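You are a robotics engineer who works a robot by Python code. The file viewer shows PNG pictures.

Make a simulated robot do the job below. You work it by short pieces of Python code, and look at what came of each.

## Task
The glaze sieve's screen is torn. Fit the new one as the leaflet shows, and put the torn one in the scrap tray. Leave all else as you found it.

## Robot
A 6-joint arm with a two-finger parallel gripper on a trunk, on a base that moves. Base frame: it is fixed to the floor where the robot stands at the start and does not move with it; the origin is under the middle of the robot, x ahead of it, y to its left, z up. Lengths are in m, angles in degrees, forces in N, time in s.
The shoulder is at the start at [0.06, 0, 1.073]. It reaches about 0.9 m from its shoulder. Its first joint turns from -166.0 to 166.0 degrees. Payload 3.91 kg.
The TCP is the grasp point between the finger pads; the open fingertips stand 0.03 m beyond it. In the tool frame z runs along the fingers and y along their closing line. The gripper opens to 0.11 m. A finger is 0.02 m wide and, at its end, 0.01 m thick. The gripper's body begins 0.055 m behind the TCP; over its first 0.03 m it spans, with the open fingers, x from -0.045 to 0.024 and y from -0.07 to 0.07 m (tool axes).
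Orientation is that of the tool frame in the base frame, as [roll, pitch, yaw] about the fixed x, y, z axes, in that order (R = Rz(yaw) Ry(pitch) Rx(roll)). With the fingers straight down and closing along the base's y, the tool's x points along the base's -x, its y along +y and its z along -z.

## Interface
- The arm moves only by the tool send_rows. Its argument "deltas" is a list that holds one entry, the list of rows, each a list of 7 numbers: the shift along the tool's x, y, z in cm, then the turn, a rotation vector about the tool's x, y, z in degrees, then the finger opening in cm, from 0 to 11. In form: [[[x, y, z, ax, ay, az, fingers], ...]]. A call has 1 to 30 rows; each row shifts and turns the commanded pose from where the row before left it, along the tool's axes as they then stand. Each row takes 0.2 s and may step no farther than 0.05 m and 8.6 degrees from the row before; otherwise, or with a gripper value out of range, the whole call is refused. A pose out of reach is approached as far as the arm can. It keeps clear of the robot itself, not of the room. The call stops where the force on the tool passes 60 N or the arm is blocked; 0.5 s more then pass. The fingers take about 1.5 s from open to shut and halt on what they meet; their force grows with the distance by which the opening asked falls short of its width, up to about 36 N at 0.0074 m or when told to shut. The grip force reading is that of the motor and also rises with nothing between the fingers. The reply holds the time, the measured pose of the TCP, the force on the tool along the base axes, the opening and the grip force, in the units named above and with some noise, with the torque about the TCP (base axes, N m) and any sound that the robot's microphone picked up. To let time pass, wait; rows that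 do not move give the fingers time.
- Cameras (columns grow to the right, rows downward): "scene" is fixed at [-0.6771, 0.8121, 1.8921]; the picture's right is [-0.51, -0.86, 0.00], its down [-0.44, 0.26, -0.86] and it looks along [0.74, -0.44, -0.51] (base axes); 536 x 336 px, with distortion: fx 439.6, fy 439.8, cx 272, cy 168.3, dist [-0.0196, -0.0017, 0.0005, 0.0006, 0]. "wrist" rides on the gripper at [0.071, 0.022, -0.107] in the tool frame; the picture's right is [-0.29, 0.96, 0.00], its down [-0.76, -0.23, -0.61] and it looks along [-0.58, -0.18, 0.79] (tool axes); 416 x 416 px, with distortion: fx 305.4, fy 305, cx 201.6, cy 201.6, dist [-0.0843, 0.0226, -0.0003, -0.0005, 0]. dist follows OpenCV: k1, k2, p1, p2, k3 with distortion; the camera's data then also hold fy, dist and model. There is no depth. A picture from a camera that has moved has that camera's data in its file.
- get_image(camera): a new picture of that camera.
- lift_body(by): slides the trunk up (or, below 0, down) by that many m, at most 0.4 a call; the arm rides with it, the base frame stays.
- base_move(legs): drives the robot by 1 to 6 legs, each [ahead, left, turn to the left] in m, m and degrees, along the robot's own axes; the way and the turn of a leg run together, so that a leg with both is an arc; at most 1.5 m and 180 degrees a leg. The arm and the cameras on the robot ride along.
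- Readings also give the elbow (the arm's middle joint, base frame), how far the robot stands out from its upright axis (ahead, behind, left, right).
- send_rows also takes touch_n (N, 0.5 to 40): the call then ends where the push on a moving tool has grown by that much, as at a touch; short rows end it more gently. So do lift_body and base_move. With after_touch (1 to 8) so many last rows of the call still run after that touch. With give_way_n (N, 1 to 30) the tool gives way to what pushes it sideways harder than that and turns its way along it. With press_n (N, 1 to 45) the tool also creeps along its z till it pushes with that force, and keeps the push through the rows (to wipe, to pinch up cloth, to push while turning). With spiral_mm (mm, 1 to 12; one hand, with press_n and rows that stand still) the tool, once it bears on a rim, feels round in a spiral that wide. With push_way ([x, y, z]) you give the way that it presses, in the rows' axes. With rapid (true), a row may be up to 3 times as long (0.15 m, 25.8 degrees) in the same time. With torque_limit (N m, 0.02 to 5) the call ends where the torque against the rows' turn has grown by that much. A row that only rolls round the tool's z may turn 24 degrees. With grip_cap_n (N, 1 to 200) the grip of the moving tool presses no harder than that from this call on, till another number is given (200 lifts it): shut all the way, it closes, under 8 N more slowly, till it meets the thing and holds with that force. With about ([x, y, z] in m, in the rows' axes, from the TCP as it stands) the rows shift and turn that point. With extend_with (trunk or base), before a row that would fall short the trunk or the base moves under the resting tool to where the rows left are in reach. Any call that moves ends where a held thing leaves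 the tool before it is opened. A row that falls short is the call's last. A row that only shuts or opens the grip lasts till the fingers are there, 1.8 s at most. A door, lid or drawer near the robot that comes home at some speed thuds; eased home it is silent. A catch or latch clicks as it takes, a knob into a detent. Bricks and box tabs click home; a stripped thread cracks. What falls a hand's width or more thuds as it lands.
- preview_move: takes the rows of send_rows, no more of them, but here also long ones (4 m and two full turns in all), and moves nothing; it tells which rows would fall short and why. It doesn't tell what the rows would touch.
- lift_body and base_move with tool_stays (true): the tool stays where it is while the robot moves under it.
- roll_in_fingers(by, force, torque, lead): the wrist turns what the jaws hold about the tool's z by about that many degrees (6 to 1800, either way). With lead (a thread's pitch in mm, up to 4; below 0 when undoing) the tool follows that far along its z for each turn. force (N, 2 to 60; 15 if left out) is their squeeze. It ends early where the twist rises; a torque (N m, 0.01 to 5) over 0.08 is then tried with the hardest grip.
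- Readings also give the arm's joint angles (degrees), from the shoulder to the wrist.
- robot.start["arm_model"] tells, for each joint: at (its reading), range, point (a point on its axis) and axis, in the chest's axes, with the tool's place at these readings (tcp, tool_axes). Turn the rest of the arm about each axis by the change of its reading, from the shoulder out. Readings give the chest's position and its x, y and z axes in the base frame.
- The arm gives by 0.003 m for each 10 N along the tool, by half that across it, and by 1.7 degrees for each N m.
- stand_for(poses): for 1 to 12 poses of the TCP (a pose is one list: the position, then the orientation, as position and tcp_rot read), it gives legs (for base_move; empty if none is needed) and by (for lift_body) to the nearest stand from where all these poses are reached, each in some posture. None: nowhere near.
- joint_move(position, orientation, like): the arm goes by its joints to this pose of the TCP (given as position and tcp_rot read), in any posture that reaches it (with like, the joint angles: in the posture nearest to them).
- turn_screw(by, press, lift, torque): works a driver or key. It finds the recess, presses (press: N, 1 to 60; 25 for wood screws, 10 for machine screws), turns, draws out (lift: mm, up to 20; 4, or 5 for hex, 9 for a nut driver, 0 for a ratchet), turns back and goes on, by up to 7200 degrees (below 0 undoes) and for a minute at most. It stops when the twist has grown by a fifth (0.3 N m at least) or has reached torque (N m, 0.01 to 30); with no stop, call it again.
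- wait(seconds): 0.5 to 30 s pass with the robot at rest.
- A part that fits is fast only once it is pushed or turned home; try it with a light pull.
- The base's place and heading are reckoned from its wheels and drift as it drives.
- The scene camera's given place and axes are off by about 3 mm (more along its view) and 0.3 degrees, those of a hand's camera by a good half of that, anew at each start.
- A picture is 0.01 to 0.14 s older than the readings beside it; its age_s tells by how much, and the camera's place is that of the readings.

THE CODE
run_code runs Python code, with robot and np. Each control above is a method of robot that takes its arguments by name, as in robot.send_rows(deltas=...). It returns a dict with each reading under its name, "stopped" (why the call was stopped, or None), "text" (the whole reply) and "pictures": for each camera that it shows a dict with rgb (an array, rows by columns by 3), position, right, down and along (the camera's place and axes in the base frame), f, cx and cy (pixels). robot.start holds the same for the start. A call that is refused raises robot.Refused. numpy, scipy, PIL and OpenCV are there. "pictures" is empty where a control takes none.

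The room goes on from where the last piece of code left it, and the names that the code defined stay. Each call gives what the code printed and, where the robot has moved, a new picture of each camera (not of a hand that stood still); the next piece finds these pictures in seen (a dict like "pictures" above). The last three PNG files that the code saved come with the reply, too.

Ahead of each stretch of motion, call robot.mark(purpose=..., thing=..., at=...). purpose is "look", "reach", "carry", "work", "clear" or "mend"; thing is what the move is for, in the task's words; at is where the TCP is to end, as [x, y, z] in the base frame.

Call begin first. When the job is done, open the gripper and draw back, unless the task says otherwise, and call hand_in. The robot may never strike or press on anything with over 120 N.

Request:
begin()

```text
The code runs in /workdir/runs/start0.
time_s: 0.0
position: [0.4072, -0.2119, 1.1299]
tcp_rot: [180.0, 0.0, -180.0]
contact_force: [0.0, -0.2, 0.9]
moment: [0.0, -0.01, 0.02]
finger_gap: 0.1098
grip_force: 0.1
joint angles: [31.4, 17.7, 0.0, 83.2, 0.0, 79.1, -31.4]
elbow: [0.1313, -0.0409, 1.4285]
trunk travel left (down, up): [-0.513, 0.077]
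robot x, y, heading: [0.001, -0.0016, -0.1]
stands out: [0.46, 0.296, 0.296, 0.296]
chest position: [0.0002, -0.0003, 1.073]
chest axes: [[1.0, 0.0, -0.0004], [0.0, 1.0, 0.0], [0.0004, 0.0, 1.0]]
at 0 s; pictures: scene, wrist
```

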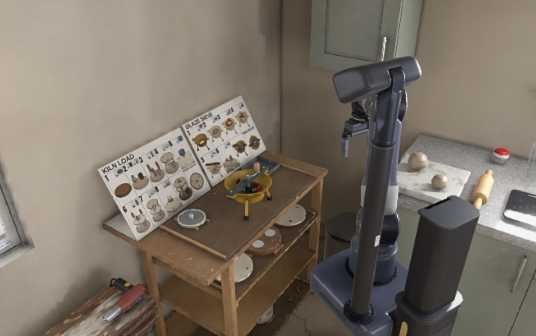

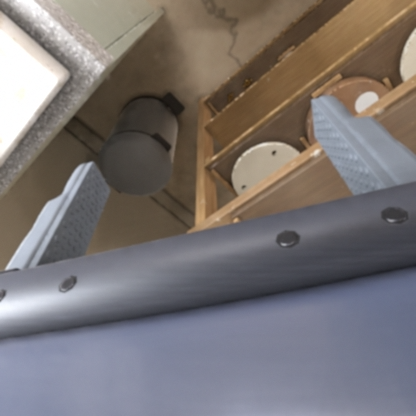

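```python
import numpy as np, cv2
from PIL import Image
s=robot.start
for k,v in s.items():
    if k not in('pictures',): print(k,':',v)
for k,p in s['pictures'].items():
    print(k,{a:b for a,b in p.items() if a!='rgb'})
im=s['pictures']['scene']['rgb']
Image.fromarray(im).resize((1608,1008),Image.LANCZOS).save('a.png')
Image.fromarray(im[85:265,90:340]).resize((1500,1080),Image.LANCZOS).save('b.png')
```

```text
stopped : None
text : time_s: 0.0
position: [0.4072, -0.2119, 1.1299]
tcp_rot: [180.0, 0.0, -180.0]
contact_force: [0.0, -0.2, 0.9]
moment: [0.0, -0.01, 0.02]
finger_gap: 0.1098
grip_force: 0.1
joint angles: [31.4, 17.7, 0.0, 83.2, 0.0, 79.1, -31.4]
elbow: [0.1313, -0.0409, 1.4285]
trunk travel left (down, up): [-0.513, 0.077]
robot x, y, heading: [0.001, -0.0016, -0.1]
stands out: [0.46, 0.296, 0.296, 0.296]
chest position: [0.0002, -0.0003, 1.073]
chest axes: [[1.0, 0.0, -0.0004], [0.0, 1.0, 0.0], [0.0004, 0.0, 1.0]]
time_s : 0.0
position : [0.4072, -0.2119, 1.1299]
tcp_rot : [180.0, 0.0, -180.0]
contact_force : [0.0, -0.2, 0.9]
moment : [0.0, -0.01, 0.02]
finger_gap : 0.1098
grip_force : 0.1
joint angles : [31.4, 17.7, 0.0, 83.2, 0.0, 79.1, -31.4]
elbow : [0.1313, -0.0409, 1.4285]
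trunk travel left (down, up) : [-0.513, 0.077]
robot x, y, heading : [0.001, -0.0016, -0.1]
stands out : [0.46, 0.296, 0.296, 0.296]
chest position : [0.0002, -0.0003, 1.073]
chest axes : [[1.0, 0.0, -0.0004], [0.0, 1.0, 0.0], [0.0004, 0.0, 1.0]]
arm_model : {'at': [31.44, 17.74, 0.0, 83.2, 0.0, 79.06, -31.44], 'range': [[-164.0, 164.0], [-84.0, 118.0], [0.0, 0.0], [2.0, 152.0], [-164.0, 164.0], [-115.0, 115.0], [-172.0, 172.0]], 'point': [[0.0596, 0.0, -0.1654], [0.0596, 0.0, 0.0002], [0.0879, -0.0174, 0.1042], [0.1297, -0.043, 0.356], [0.2149, -0.0951, 0.3062], [0.4063, -0.2121, 0.263], [0.4063, -0.2121, 0.193]], 'axis': [[0.0004, 0.0, -1.0], [0.5216, 0.8532, 0.0002], [0.0, 0.0, 0.0], [0.5216, 0.8532, 0.0002], [0.8378, -0.5121, -0.1893], [0.5216, 0.8532, 0.0002], [0.0004, -0.0001, -1.0]], 'slides': [False, False, False, False, False, False, False], 'tcp': [0.4064, -0.2121, 0.058], 'tool_axes': [[-1.0, -0.0001, -0.0004], [-0.0001, 1.0, -0.0001], [0.0004, -0.0001, -1.0]]}
scene {'position': array([-0.6771,  0.8121,  1.8921]), 'right': array([-0.5132, -0.8583,  0.    ]), 'down': array([-0.4407,  0.2635, -0.8581]), 'along': array([ 0.7365, -0.4403, -0.5135]), 'f': 439.6, 'cx': 272.0, 'cy': 168.3, 'fy': 439.8, 'dist': array([-0.0196, -0.0017,  0.0005,  0.0006,  0.    ]), 'model': 'radial', 'age_s': 0.035}
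wrist {'position': array([ 0.3364, -0.1907,  1.2371]), 'right': array([ 0.2901,  0.957 , -0.0014]), 'down': array([ 0.7602, -0.2295,  0.6078]), 'along': array([ 0.5813, -0.1773, -0.7941]), 'f': 305.4, 'cx': 201.6, 'cy': 201.6, 'fy': 305.0, 'dist': array([-0.0843,  0.0226, -0.0003, -0.0005,  0.    ]), 'model': 'radial', 'age_s': 0.055}
at 0 s; pictures: a.png, b.png
```

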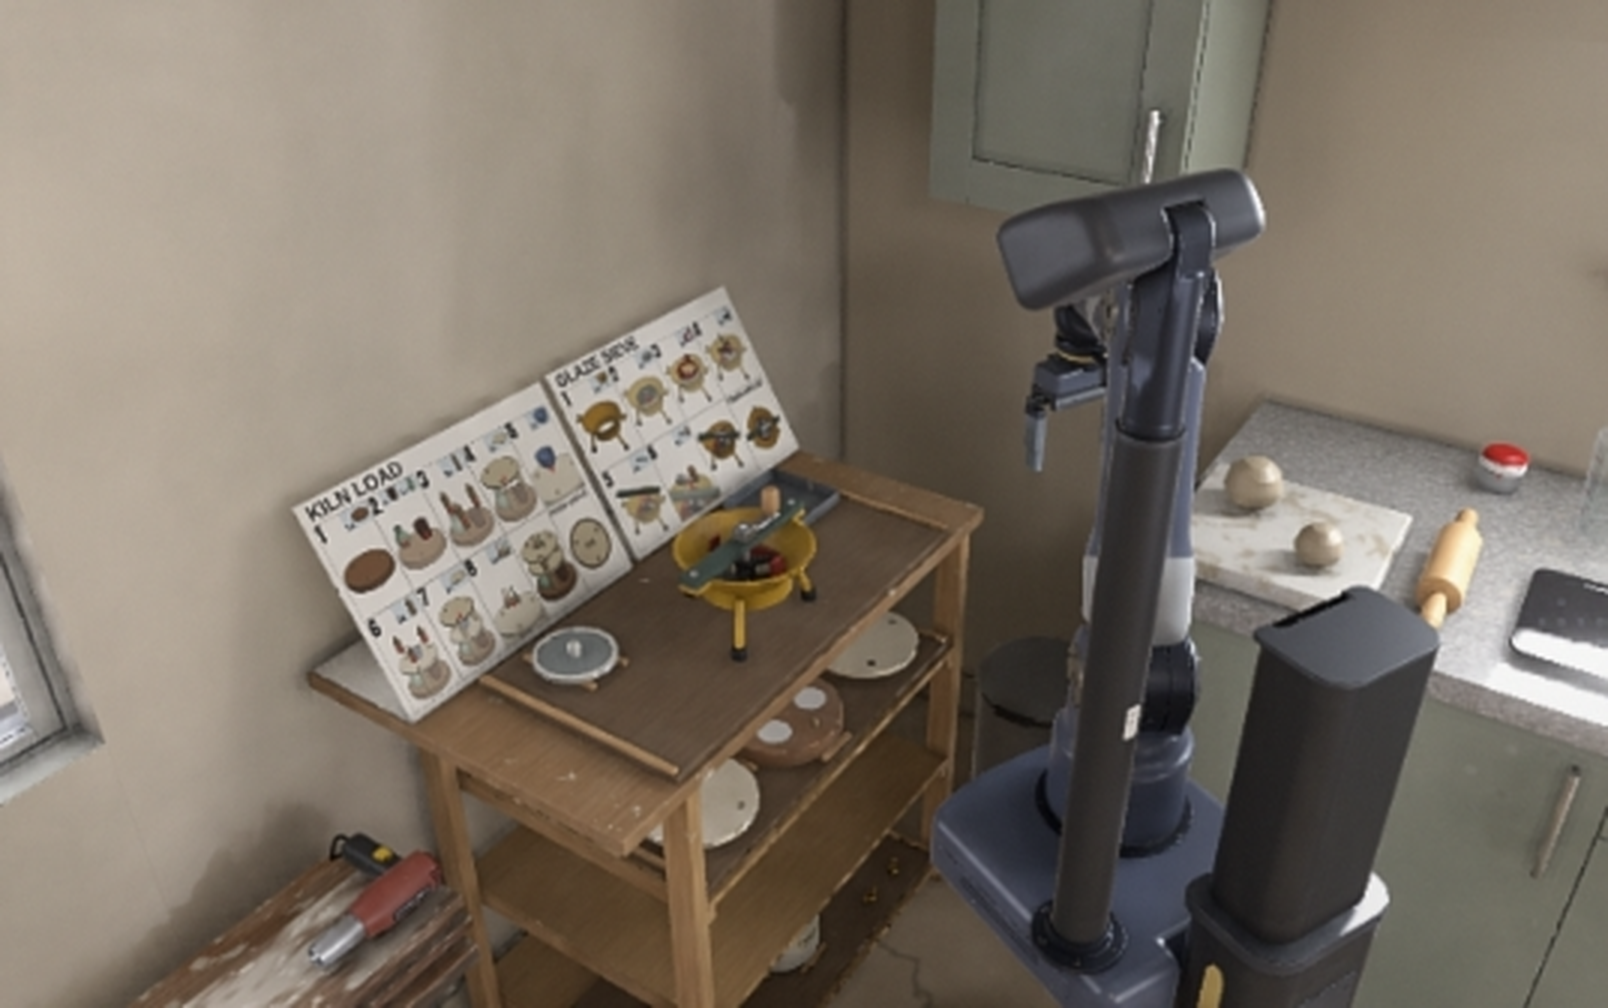

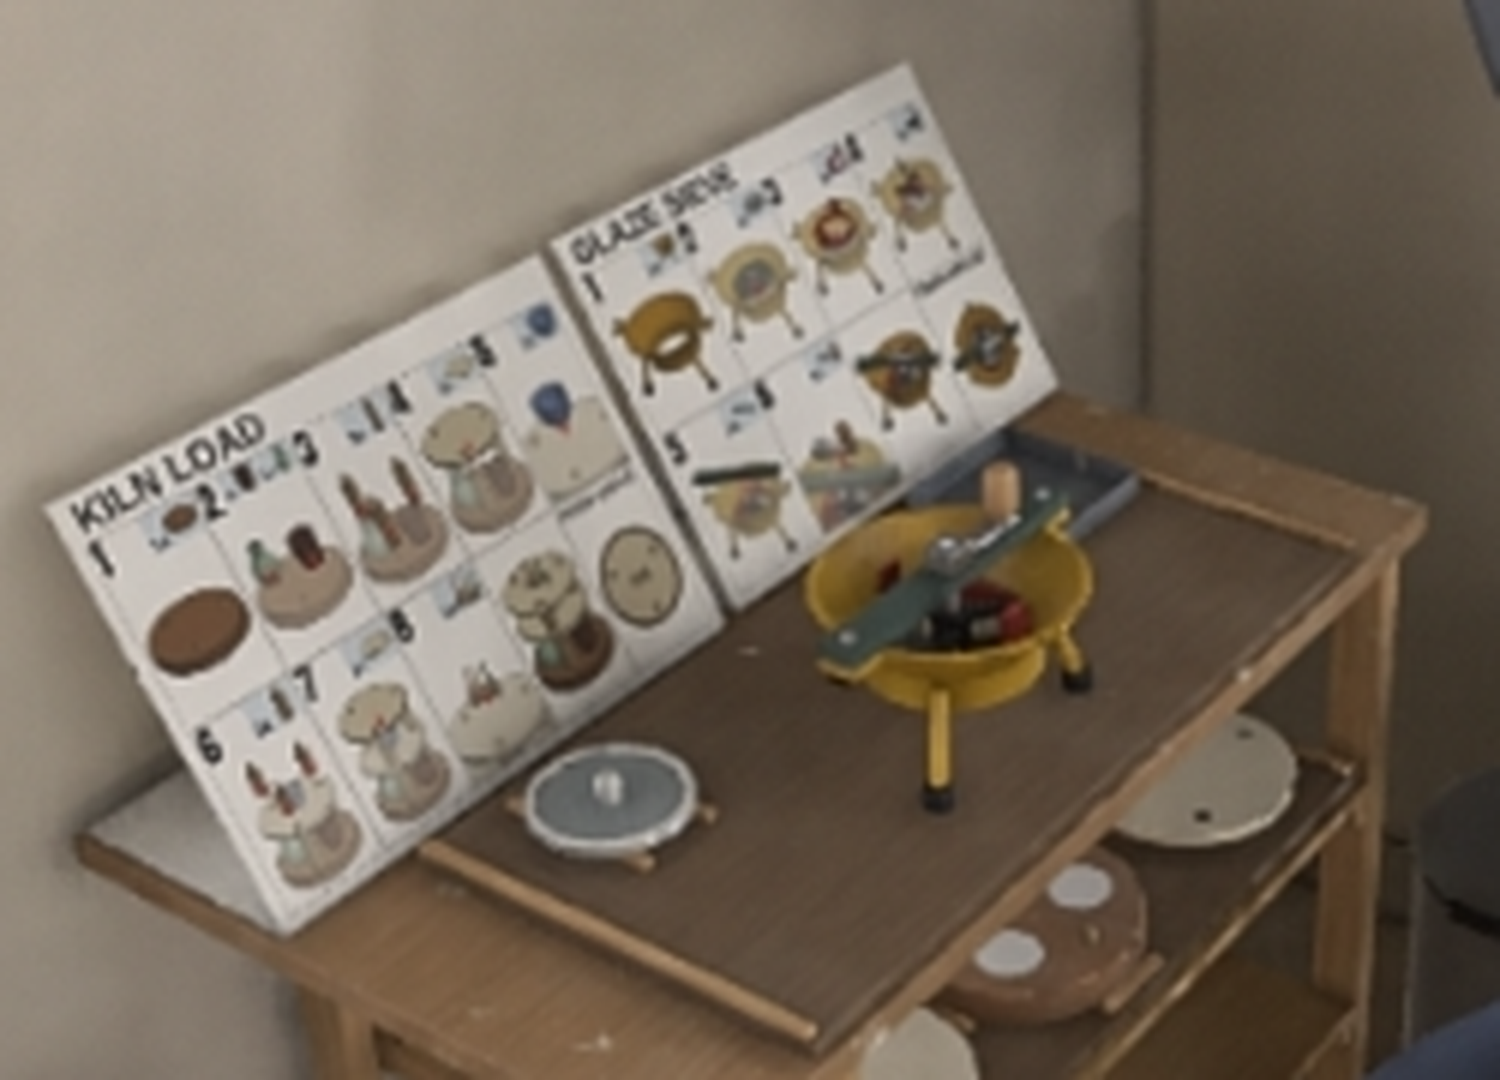

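```python
from scipy.spatial.transform import Rotation as Rot
def Kof(p): return np.array([[p['f'],0,p['cx']],[0,p['fy'],p['cy']],[0,0,1.]])
def Rc(p): return np.array([p['right'],p['down'],p['along']]).T
def ray(p,u,v):
    n=cv2.undistortPointsIter(np.array([[[u,v]]],float),Kof(p),np.array(p['dist']),None,None,(3,50,1e-9))[0,0]
    d=Rc(p)@np.array([n[0],n[1],1]); return np.array(p['position']),d/np.linalg.norm(d)
def onz(p,u,v,z):
    o,d=ray(p,u,v); return o+d*(z-o[2])/d[2]
def proj(p,X):
    X=np.atleast_2d(np.array(X,float)); c=(X-np.array(p['position']))@Rc(p)
    uv,_=cv2.projectPoints(c,np.zeros(3),np.zeros(3),Kof(p),np.array(p['dist'])); return uv[:,0]
def tri(obs):
    A=np.zeros((3,3));b=np.zeros(3);L=[]
    for p,u,v in obs:
        o,d=ray(p,u,v);M=np.eye(3)-np.outer(d,d);A+=M;b+=M@o;L.append((o,M))
    X=np.linalg.solve(A,b); return X,[round(float(np.linalg.norm(M@(X-o))),4) for o,M in L]
def avg(cam,n=8):
    ps=[robot.get_image(camera=cam)['pictures'][cam] for i in range(n)]
    p=dict(ps[-1]); p['rgb']=np.mean([q['rgb'].astype(float) for q in ps],0).round().astype(np.uint8); return p
def crop(p,x0,y0,x1,y1,s,name,grid=0,gam=1):
    im=p['rgb'][y0:y1,x0:x1]
    if gam!=1: im=((im/255.)**gam*255).astype(np.uint8)
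    im=cv2.resize(im,None,fx=s,fy=s,interpolation=cv2.INTER_CUBIC).copy()
    if grid:
        for x in range(-(-x0//grid)*grid,x1,grid):
            X=int((x-x0+.5)*s); cv2.line(im,(X,0),(X,12),(0,255,255),1); cv2.putText(im,str(x),(X+2,24),0,.45,(0,255,255),1)
        for y in range(-(-y0//grid)*grid,y1,grid):
            Y=int((y-y0+.5)*s); cv2.line(im,(0,Y),(12,Y),(0,255,255),1); cv2.putText(im,str(y),(14,Y+4),0,.45,(0,255,255),1)
    Image.fromarray(im).save(name)
np.set_printoptions(precision=4,suppress=True)
S0=avg('scene',12); W0=avg('wrist',4)
crop(S0,170,90,290,230,9,'a.png',10)
crop(W0,150,0,416,266,4,'b.png',20)
crop(S0,150,140,340,310,7,'c.png',10)
print(tri([(S0,327,171),(W0,188,232)]))
```

```text
(array([ 0.722 , -0.3332,  0.8037]), [0.0041, 0.0041])
at 0 s; pictures: a.png, b.png, c.png
```

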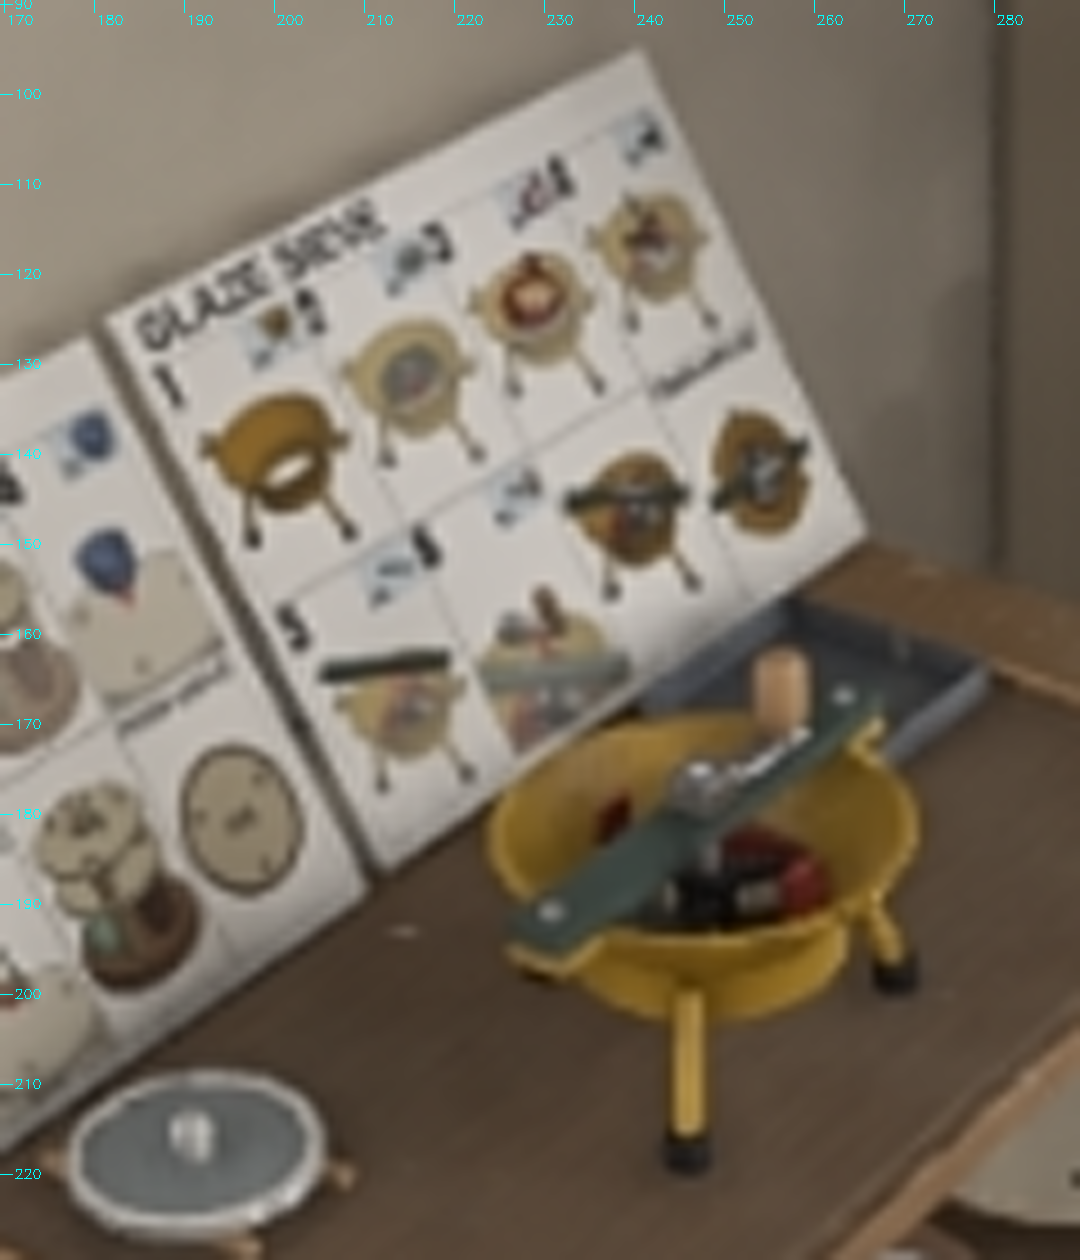

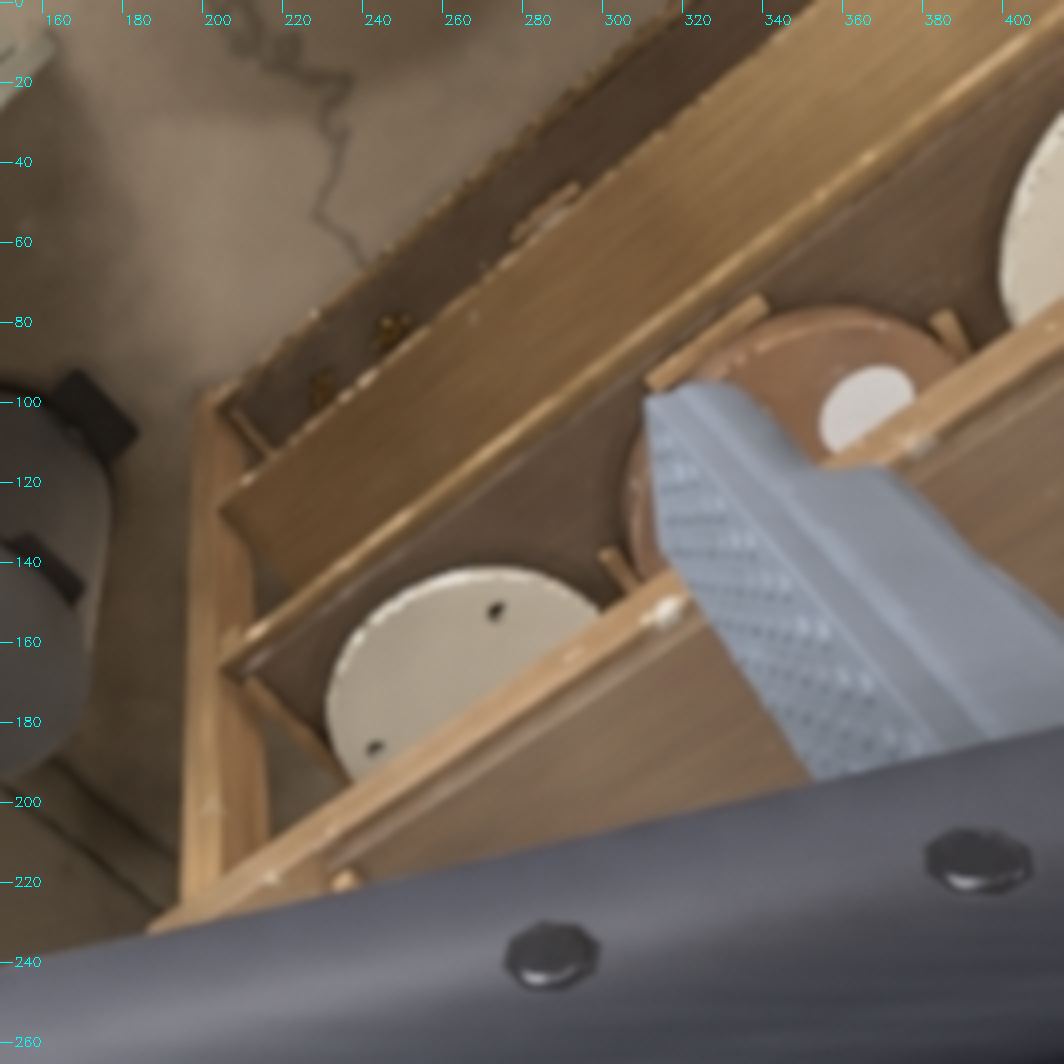

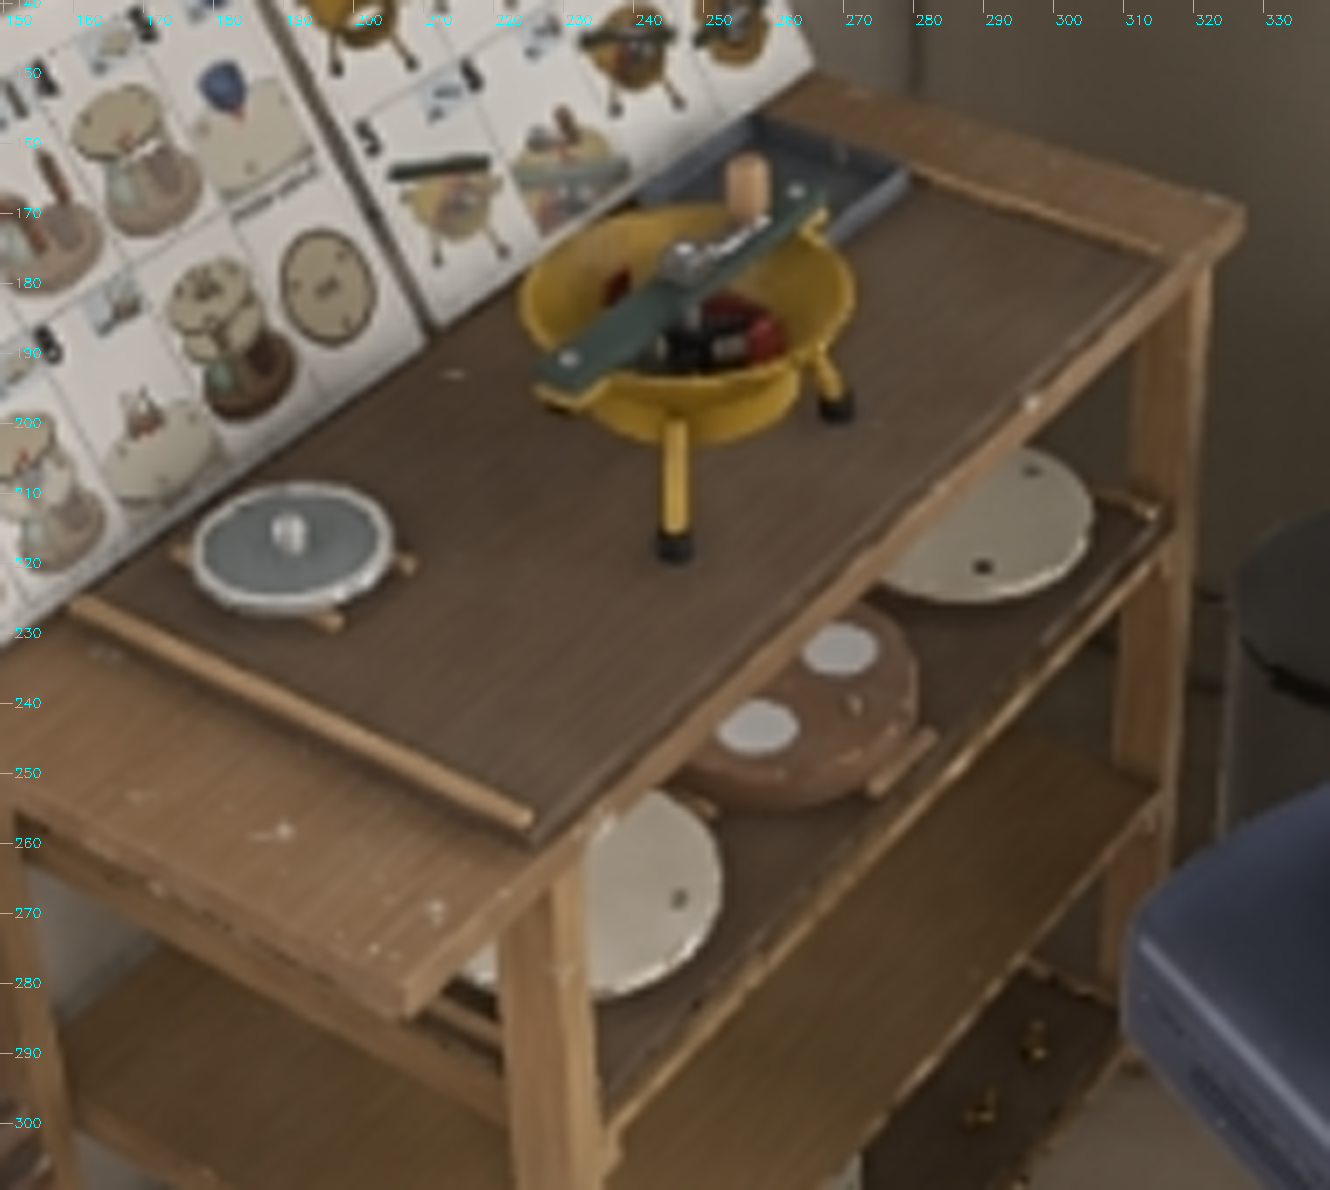

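```python
print('chip',tri([(S0,296.7,197),(W0,316.3,152)]))
print('corner',tri([(S0,326.8,169.5),(W0,186.5,232)]))
print('hole',tri([(S0,290,220.4),(W0,273.3,152)]))
print('rail end',tri([(S0,314.5,175),(W0,235.3,219)]))
z=0.825
for n,u,v in [('FR',326.8,169.5),('FL',207.5,282),('BL',103,224),('matFL',226,259),('matFR',316,177),('matBL',159,227),('footF',246,218),('footR',269,198),('newscr',191.5,220),('leafBL',212,186),('leafBR',266,149.5),('kilnBL',137,240),('trayfar',257,158),('trayR',279,166),('trayL',240,168)]:
    print(n,onz(S0,u,v,z))
for n,u,v,z in [('crankhub',247.3,176.5,.98),('knob',256.3,163,1.02),('pinL',230.8,190.8,.96),('pinR',263.2,166.8,.96)]:
    print(n,onz(S0,u,v,z))
# top view
xs=np.arange(1.25,0.1,-.00125); ys=np.arange(.9,-.5,-.00125)
Y,X=np.meshgrid(ys,xs); P=np.stack([X.ravel(),Y.ravel(),np.full(X.size,.825)],1)
uv=proj(S0,P).reshape(X.shape+(2,)).astype(np.float32)
Image.fromarray(cv2.remap(S0['rgb'],uv[...,0],uv[...,1],cv2.INTER_CUBIC)).save('a.png')
```

```text
chip (array([ 0.6085, -0.0823,  0.8111]), [0.0022, 0.0022])
corner (array([ 0.7187, -0.3324,  0.8113]), [0.0077, 0.0077])
hole (array([ 0.7189, -0.1264,  0.5929]), [0.0038, 0.0038])
rail end (array([ 0.6921, -0.2354,  0.8293]), [0.0025, 0.0025])
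FR [ 0.7117 -0.3186  0.825 ]
FL [0.3351 0.4554 0.825 ]
BL [0.829  0.6825 0.825 ]
matFL [0.4034 0.3548 0.825 ]
matFR [ 0.6836 -0.2359  0.825 ]
matBL [0.6984 0.4995 0.825 ]
footF [0.5763 0.1833 0.825 ]
footR [0.6492 0.0341 0.825 ]
newscr [0.6753 0.3746 0.825 ]
leafBL [0.8589 0.2037 0.825 ]
leafBR [ 1.029  -0.1723  0.825 ]
kilnBL [0.6656 0.5951 0.825 ]
trayfar [ 0.976  -0.0902  0.825 ]
trayR [ 0.8546 -0.1425  0.825 ]
trayL [0.9335 0.0257 0.825 ]
crankhub [0.6271 0.1452 0.98  ]
knob [0.6404 0.0966 1.02  ]
pinL [0.5972 0.2329 0.96  ]
pinR [0.689 0.038 0.96 ]
at 0 s; pictures: a.png
```

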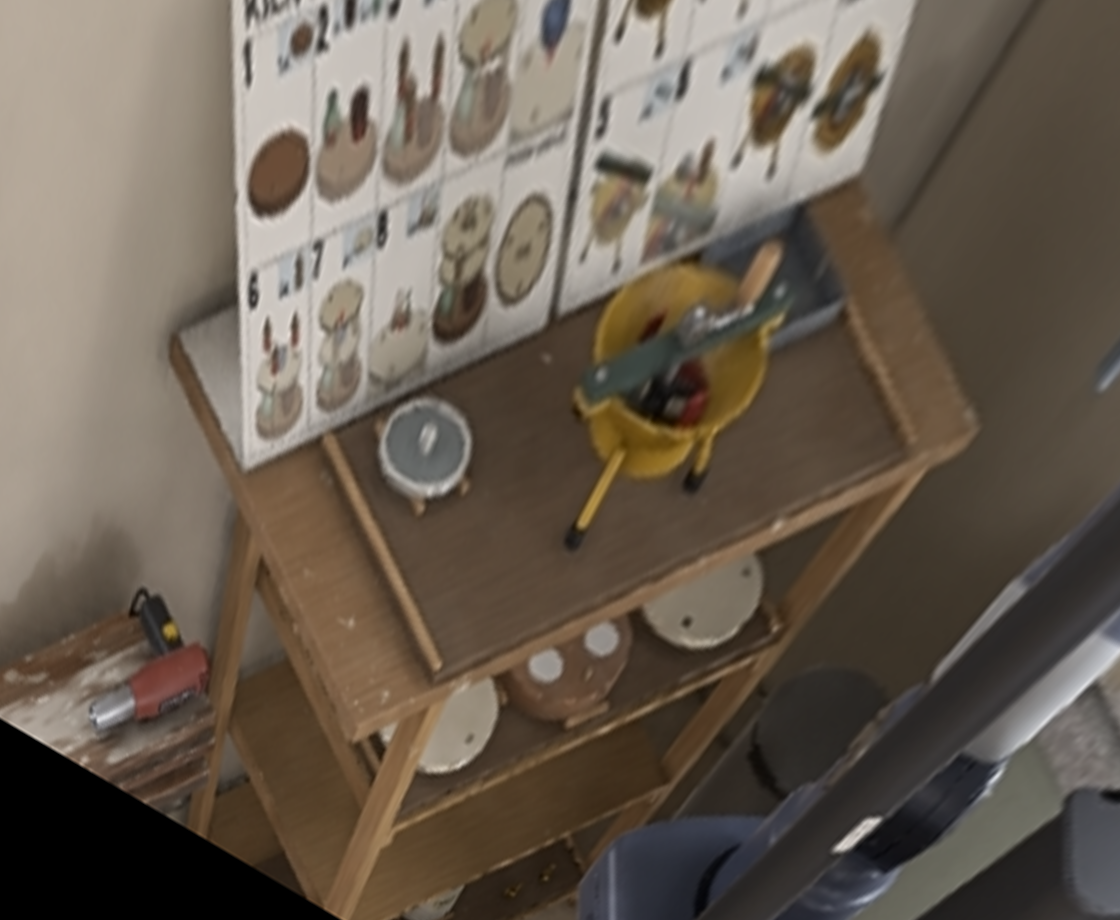

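```python
BL=onz(S0,212,186.5,.815);BR=onz(S0,266,149.5,.815);e=(BR-BL)/np.linalg.norm(BR-BL)
def onplane(p,u,v,X0,n):
    o,d=ray(p,u,v); return o+d*((X0-o)@n)/(d@n)
TL=onplane(S0,181,125,BL,e);TR=onplane(S0,240.5,94.5,BR,e)
print(BL,BR,TL,TR,e)
for n,u,v,z in [('counter far corner',422,134,.9),('counter front',400,196,.9),('counter front2',535,243,.9),('bin',345,226,.3),('platform',312,275,.82),('platform',350,248,.82)]:
    print(n,onz(S0,u,v,z))
print('counter corner wrist',onz(W0,112,58,.9),onz(W0,0,193,.9),onz(W0,55,0,.9))
print('bin',tri([(S0,345,227),(W0,136,163)]))
def Rdown(yaw):  # yaw = direction of -tool x in the base frame
    return Rot.from_euler('z',yaw,degrees=True).as_matrix()@np.diag([-1.,1,-1])
def eul(R): return Rot.from_matrix(R).as_euler('xyz',degrees=True).tolist()
poses=[[.92,-.04,.87]+eul(Rdown(10)),[.68,.38,.86]+eul(Rdown(25)),[.67,.12,1.1]+eul(Rdown(25)),[.72,-.13,.86]+eul(Rdown(25)),[.52,.32,.86]+eul(Rdown(25))]
print(robot.stand_for(poses=poses))
```

```text
[0.8695 0.1997 0.815 ] [ 1.045  -0.1815  0.815 ] [1.0087 0.2637 1.0764] [ 1.1846 -0.1172  1.0806] [ 0.4182 -0.9084  0.    ]
counter far corner [ 0.6465 -0.8644  0.9   ]
counter front [ 0.3002 -0.3658  0.9   ]
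counter front2 [-0.1479 -0.5589  0.9   ]
bin [ 0.8318 -0.5821  0.3   ]
platform [0.1884 0.1371 0.82  ]
platform [ 0.2289 -0.061   0.82  ]
counter corner wrist [ 0.3759 -0.3005  0.9   ] [ 0.4865 -0.5334  0.9   ] [ 0.3106 -0.3295  0.9   ]
bin (array([ 0.7793, -0.549 ,  0.3393]), [0.0107, 0.0107])
{'stopped': None, 'text': 'legs: [[0.225, 0.0, 0.0]]\nby: 0.0', 'legs': [[0.225, 0.0, 0.0]], 'by': 0.0, 'pictures': {}}
at 0 s; pictures: scene, wrist
```

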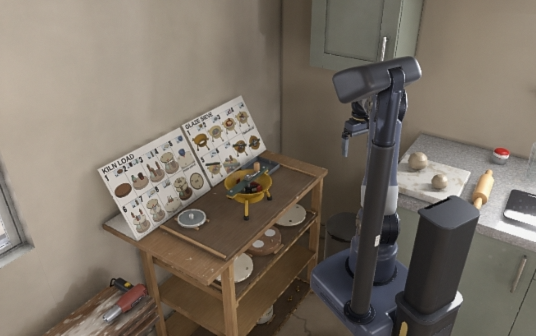

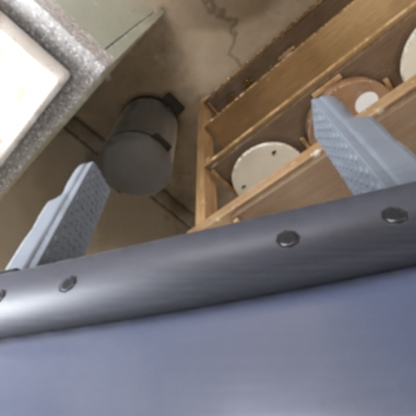

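```python
from scipy.spatial.transform import Slerp
from scipy.interpolate import PchipInterpolator
ST={'r':robot.start}
def cur():
    r=ST['r']; return np.array(r['position'],float),Rot.from_euler('xyz',r['tcp_rot'],degrees=True).as_matrix()
def rep(r):
    ST['r']=r
    print('t',r['time_s'],'pos',r['position'],'rot',r['tcp_rot'],'F',r['contact_force'],'M',r['moment'],'gap',r['finger_gap'],'grip',r['grip_force'],'stopped',r['stopped'])
    known=('time_s','position','tcp_rot','contact_force','moment','finger_gap','grip_force','elbow','trunk travel','robot x','stands out','chest')
    for l in r['text'].split('\n'):
        if not l.startswith(known): print('   ',l)
    return r
def mkrows(wps,g0,p0=None,R0=None,v=.04,w=7.,blend=.03,ease=True,nmin=1):
    # wps: (pos,R,gap cm); corners are rounded, speed eased
    if p0 is None: p0,R0=cur()
    P=[np.array(p0,float)]+[np.array(a[0],float) for a in wps]; Rs=[R0]+[a[1] for a in wps]; G=[g0]+[a[2] for a in wps]
    L=[0]
    for i in range(1,len(P)):
        ang=np.degrees(Rot.from_matrix(Rs[i-1].T@Rs[i]).magnitude())
        L.append(L[-1]+max(np.linalg.norm(P[i]-P[i-1])/v,ang/w,1e-3))
    L=np.array(L);P=np.array(P);sl=Slerp(L,Rot.from_matrix(Rs))
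    def pos(s):
        lin=lambda s:np.array([np.interp(s,L,P[:,k]) for k in range(3)])
        for i in range(1,len(P)-1):
            b=min(blend/v,(L[i]-L[i-1])/2,(L[i+1]-L[i])/2)
            if b>0 and abs(s-L[i])<b:
                t=(s-L[i]+b)/(2*b); return (1-t)**2*lin(L[i]-b)+2*t*(1-t)*P[i]+t*t*lin(L[i]+b)
        return lin(s)
    n=max(nmin,int(np.ceil(L[-1]+(1.2 if ease and L[-1]>1.5 else 0))))
    wt=np.ones(n)
    if ease and n>=4: wt[0]=.5;wt[-1]=.35
    ss=np.cumsum(wt)/wt.sum()*L[-1]
    rows=[];p,R=P[0],R0
    for s_ in ss:
        s_=min(s_,L[-1]);q=pos(s_);Q=sl(s_).as_matrix()
        rows.append([*(R.T@(q-p)*100),*np.degrees(Rot.from_matrix(R.T@Q).as_rotvec()),float(np.interp(s_,L,G))]);p,R=q,Q
    return [[round(float(x),4) for x in r] for r in rows]
GAP={'g':11.}
def go(wps,v=.04,w=7.,blend=.03,ease=True,nmin=1,extra=[],**kw):
    rows=mkrows(wps,GAP['g'],v=v,w=w,blend=blend,ease=ease,nmin=nmin)+extra
    for i in range(0,len(rows),30):
        r=rep(robot.send_rows(deltas=[rows[i:i+30]],**kw))
        if r['stopped']: break
    GAP['g']=rows[-1][6]
    return r
p0,R0=cur()
camT=R0.T@(np.array(W0['position'])-p0); camR=R0.T@Rc(W0); print(camT,camR)
def vcam(p,R):
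    c=dict(W0); M=R@camR; c.update(position=np.array(p)+R@camT,right=M[:,0],down=M[:,1],along=M[:,2]); return c
def lookpose(cam,target,uv,yref):
    o,d=ray(W0,*uv); dt=R0.T@d
    a=np.array(target)-cam;a/=np.linalg.norm(a)
    R=Rot.align_vectors([a,yref],[dt,[0,1,0]],weights=[100,1])[0].as_matrix()
    return cam-R@camT,R
C=(BL+BR+TL+TR)/4
camp=C+.37*np.array([-.696,-.32,.643])
pl,Rl=lookpose(camp,C+np.array([-.004,-.002,-.008]),(195,115),-e)
print(pl,eul(Rl),Rl[:,2])
c=vcam(pl,Rl); im=W0['rgb'].copy()
cv2.polylines(im,[proj(c,[BL,BR,TR,TL]).astype(np.int32)],True,(0,255,0),1)
Image.fromarray(im).resize((832,832)).save('a.png')
rows=mkrows([(pl-[.18,0,0],Rl,11)],11)
print(len(rows),robot.preview_move(deltas=[rows])['text'])
```

```text
[ 0.0708  0.0212 -0.1072] [[-0.2901 -0.7602 -0.5813]
 [ 0.957  -0.2295 -0.1773]
 [ 0.0014 -0.6078  0.7941]]
[ 0.8756 -0.0342  1.1228] [174.59116119259488, 28.43412033255024, -152.44626026087488] [ 0.3767  0.3028 -0.8754]
10 every row is in reach
at 0 s; pictures: scene, wrist, a.png
```

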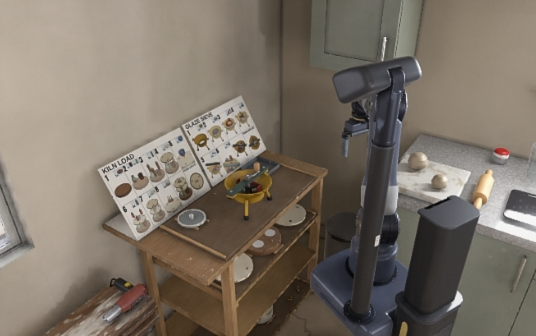

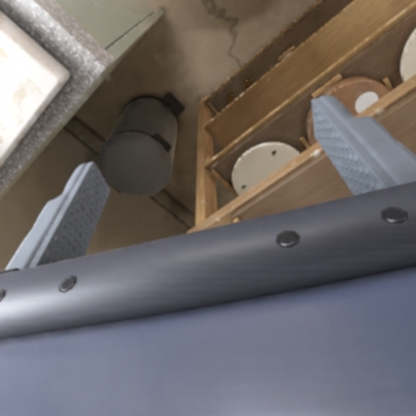

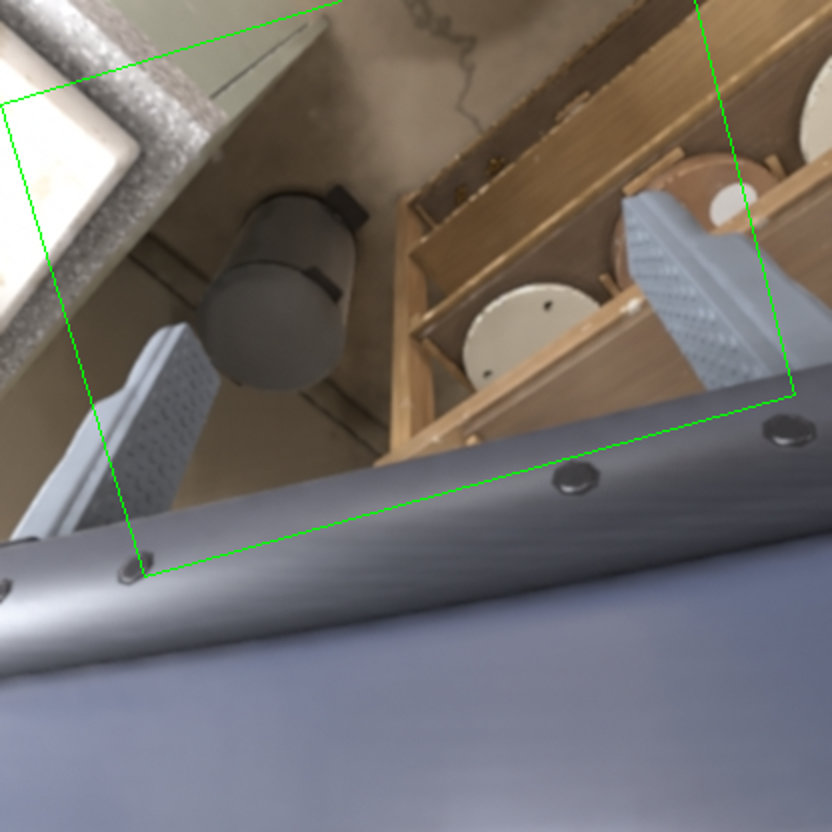

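```python
camp=C+.41*np.array([-.696,-.32,.643])
pl,Rl=lookpose(camp,C+np.array([-.004,-.002,-.008]),(190,122),-e)
print(pl,proj(vcam(pl,Rl),[BL,BR,TR,TL]))
robot.mark(purpose='reach',thing='glaze sieve',at=[.587,-.212,1.13])
r=rep(robot.base_move(legs=[[.18,0,0]]))
print(r['text'])
W1=avg('wrist',4);S1=avg('scene',6)
crop(W1,0,0,416,280,3,'a.png',20)
```

```text
[ 0.8459 -0.0449  1.1468] [[314.3992 -25.3819]
 [ 13.3712  64.8261]
 [ 77.4401 280.1377]
 [372.6152 195.678 ]]
t 1.6 pos [0.5831, -0.2116, 1.1301] rot [180.0, 0.0, -180.0] F [0.4, -0.4, 0.6] M [0.0, -0.01, -0.01] gap 0.1098 grip 0.1 stopped None
    joint angles: [31.5, 17.7, 0.0, 83.2, 0.0, 79.1, -31.5]
time_s: 1.6
position: [0.5831, -0.2116, 1.1301]
tcp_rot: [180.0, 0.0, -180.0]
contact_force: [0.4, -0.4, 0.6]
moment: [0.0, -0.01, -0.01]
finger_gap: 0.1098
grip_force: 0.1
joint angles: [31.5, 17.7, 0.0, 83.2, 0.0, 79.1, -31.5]
elbow: [0.3068, -0.042, 1.4305]
trunk travel left (down, up): [-0.513, 0.077]
robot x, y, heading: [0.1747, 0.003, 0.2]
stands out: [0.459, 0.296, 0.296, 0.296]
chest position: [0.1752, -0.0003, 1.0721]
chest axes: [[1.0, 0.0006, 0.0001], [-0.0006, 1.0, 0.0], [-0.0001, 0.0, 1.0]]
at 2 s; pictures: scene, wrist, a.png
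```

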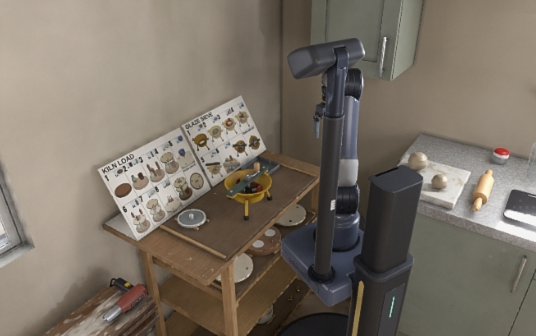

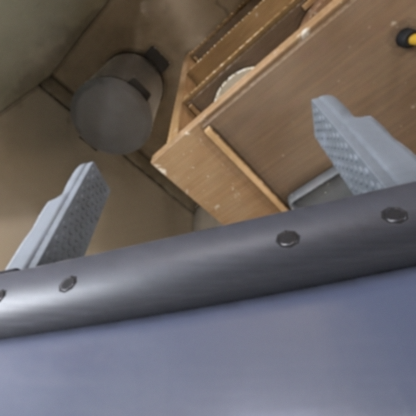

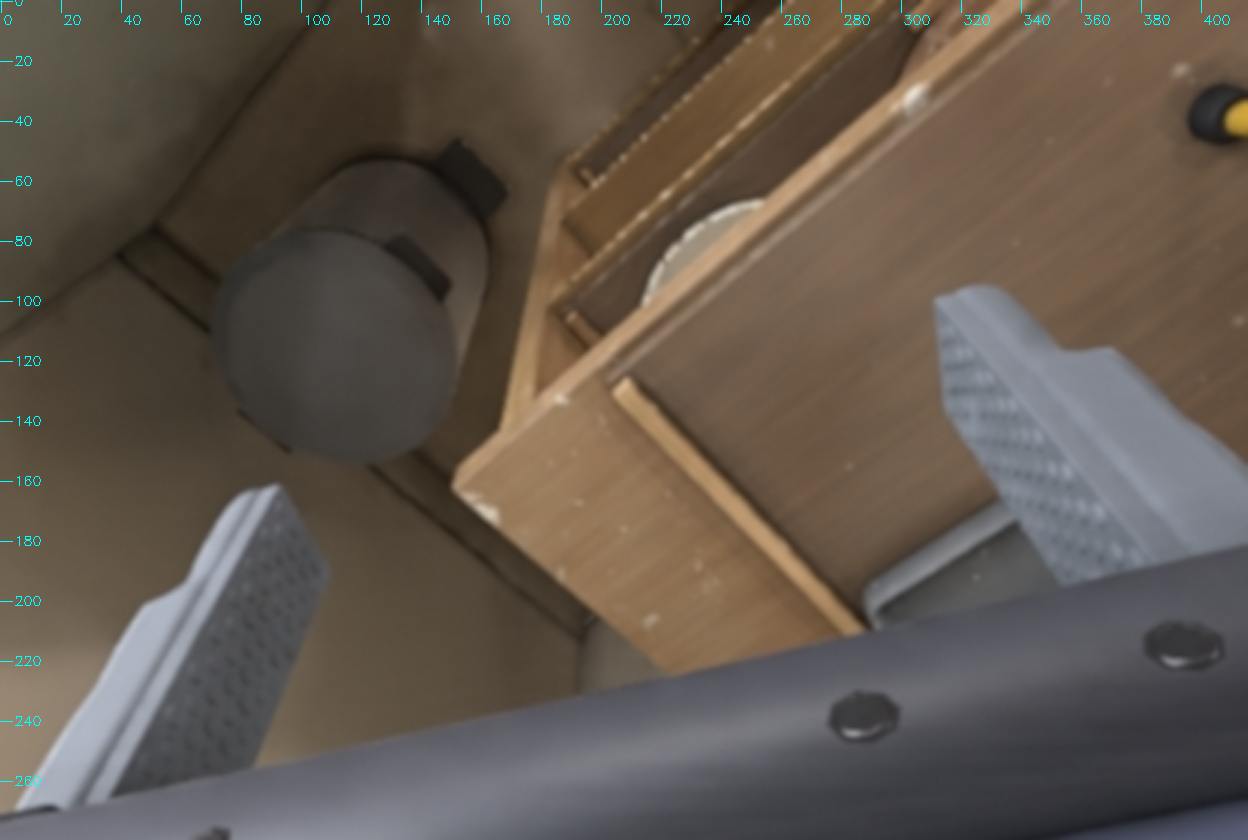

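```python
print('chip',tri([(S0,296.7,197),(W0,316.3,152),(W1,304.5,32.5)]),tri([(W0,316.3,152),(W1,304.5,32.5)]))
print('chip2',tri([(W0,217,218.7),(W1,186.3,132.5)]))
print('footR',tri([(S0,269,197.5),(W1,406,37.5)]))
print('tray corner',tri([(S0,279.3,164.8),(W1,288,197)]))
robot.mark(purpose='look',thing='leaflet',at=pl.tolist())
go([(pl,Rl,11)])
W2=avg('wrist',10)
def rect(p,O,ex,ey,w,h,res):
    X,Y=np.meshgrid(np.arange(0,w,res),np.arange(0,h,res))
    P=O+X.ravel()[:,None]*ex+Y.ravel()[:,None]*ey
    uv=proj(p,P).reshape(X.shape+(2,)).astype(np.float32)
    return cv2.remap(p['rgb'],uv[...,0],uv[...,1],cv2.INTER_LANCZOS4)
dn=(BL-TL)/np.linalg.norm(BL-TL)
Image.fromarray(rect(W2,TL-.02*e-.01*dn,e,dn,.46,.33,.0003)).save('a.png')
```

```text
chip (array([ 0.6047, -0.0816,  0.8138]), [0.0034, 0.0025, 0.0025]) (array([ 0.6008, -0.0844,  0.8198]), [0.0013, 0.0013])
chip2 (array([ 0.6878, -0.2674,  0.8186]), [0.0014, 0.0014])
footR (array([0.6387, 0.0377, 0.8331]), [0.0027, 0.0027])
tray corner (array([ 0.839 , -0.1373,  0.8382]), [0.0035, 0.0035])
t 3.8 pos [0.8474, -0.0432, 1.1442] rot [173.6, 27.5, -151.8] F [-0.6, -0.7, -1.3] M [-0.01, -0.01, 0.01] gap 0.1098 grip 0.0 stopped None
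    joint angles: [11.5, 40.4, 0.0, 51.7, 23.4, 71.6, -45.4]
    joints allow a turn about the tool's z of: [210.0, -120.0]
at 4 s; pictures: scene, wrist, a.png
```

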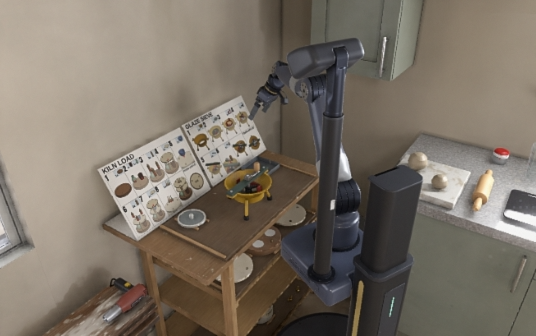

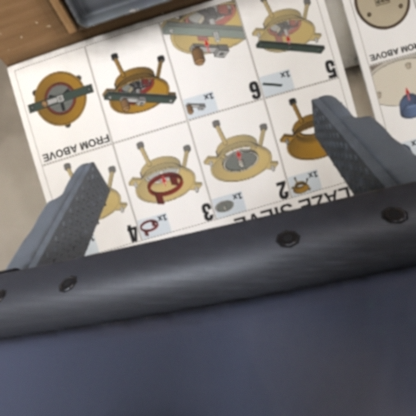

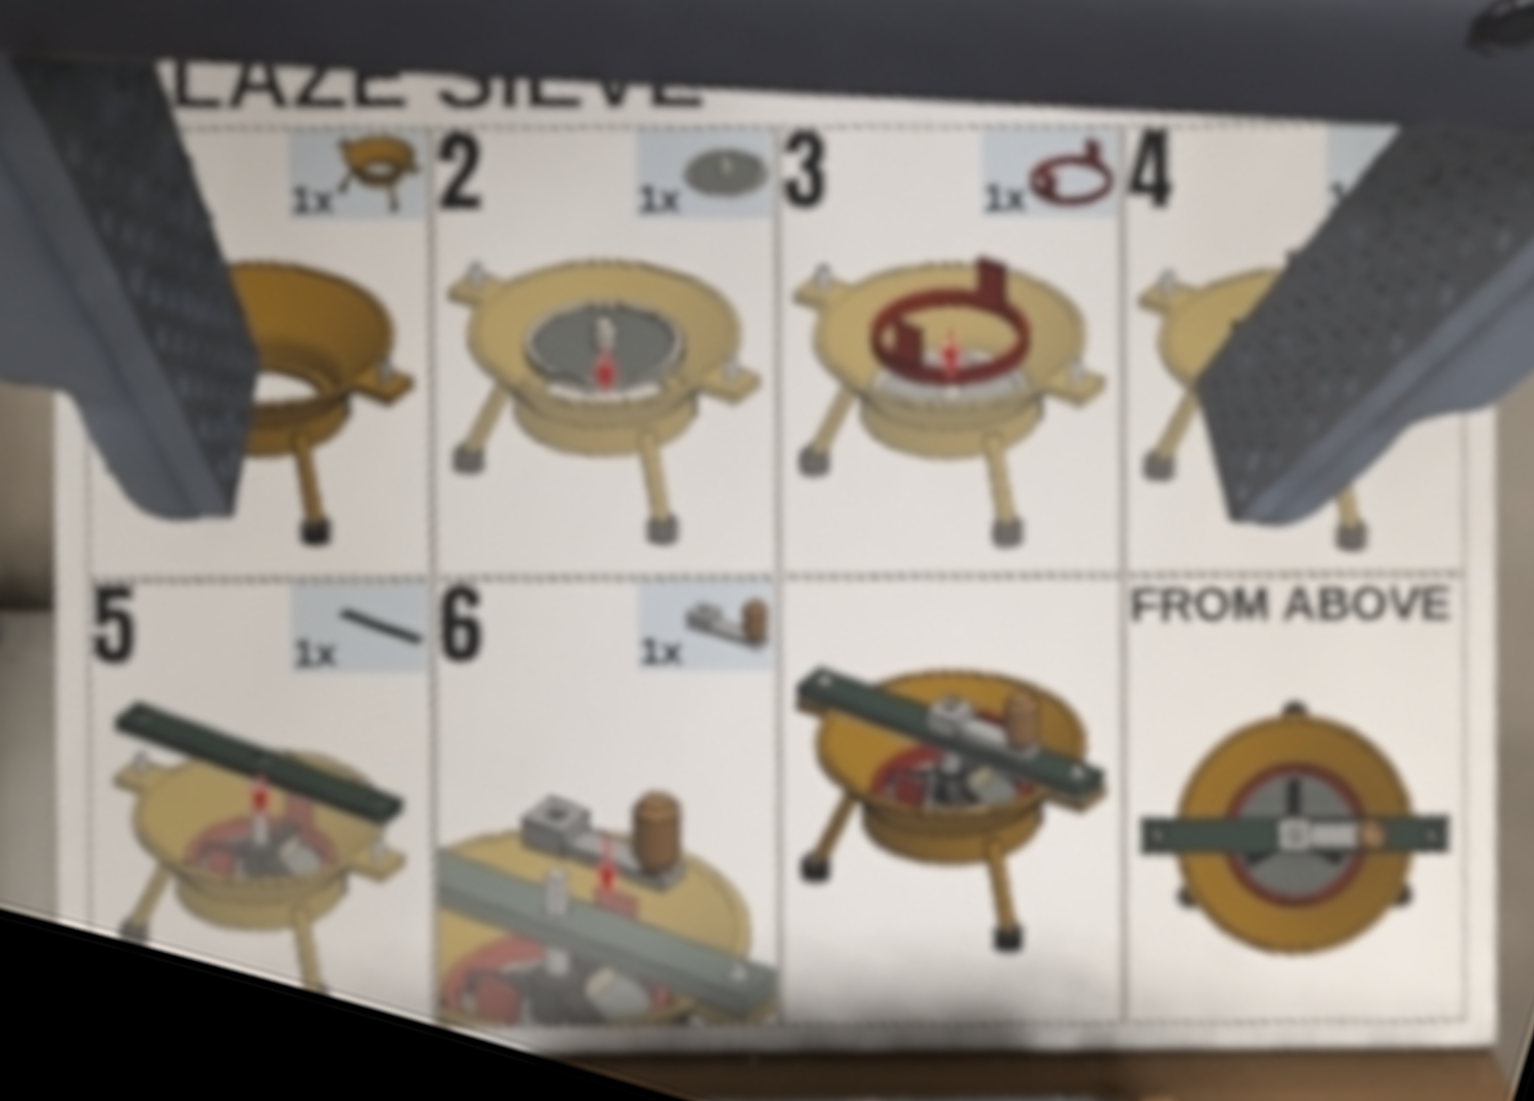

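```python
print(eul(Rl))
def sharp(im,s=4,a=1.0):
    b=cv2.GaussianBlur(im.astype(np.float32),(0,0),s); return np.clip(im*(1+a)-a*b,0,255).astype(np.uint8)
O=TL-.02*e-.01*dn
Image.fromarray(sharp(rect(W2,O+.125*e+.035*dn,e,dn,.22,.14,.00014),9)).save('a.png')
Image.fromarray(sharp(rect(W2,O+.025*e+.17*dn,e,dn,.22,.14,.00014),9)).save('b.png')
Image.fromarray(sharp(rect(W2,O+.23*e+.17*dn,e,dn,.22,.14,.00014),9)).save('c.png')
```

```text
[173.74678372786522, 27.659289874759047, -151.84822866792177]
at 4 s; pictures: a.png, b.png, c.png
```

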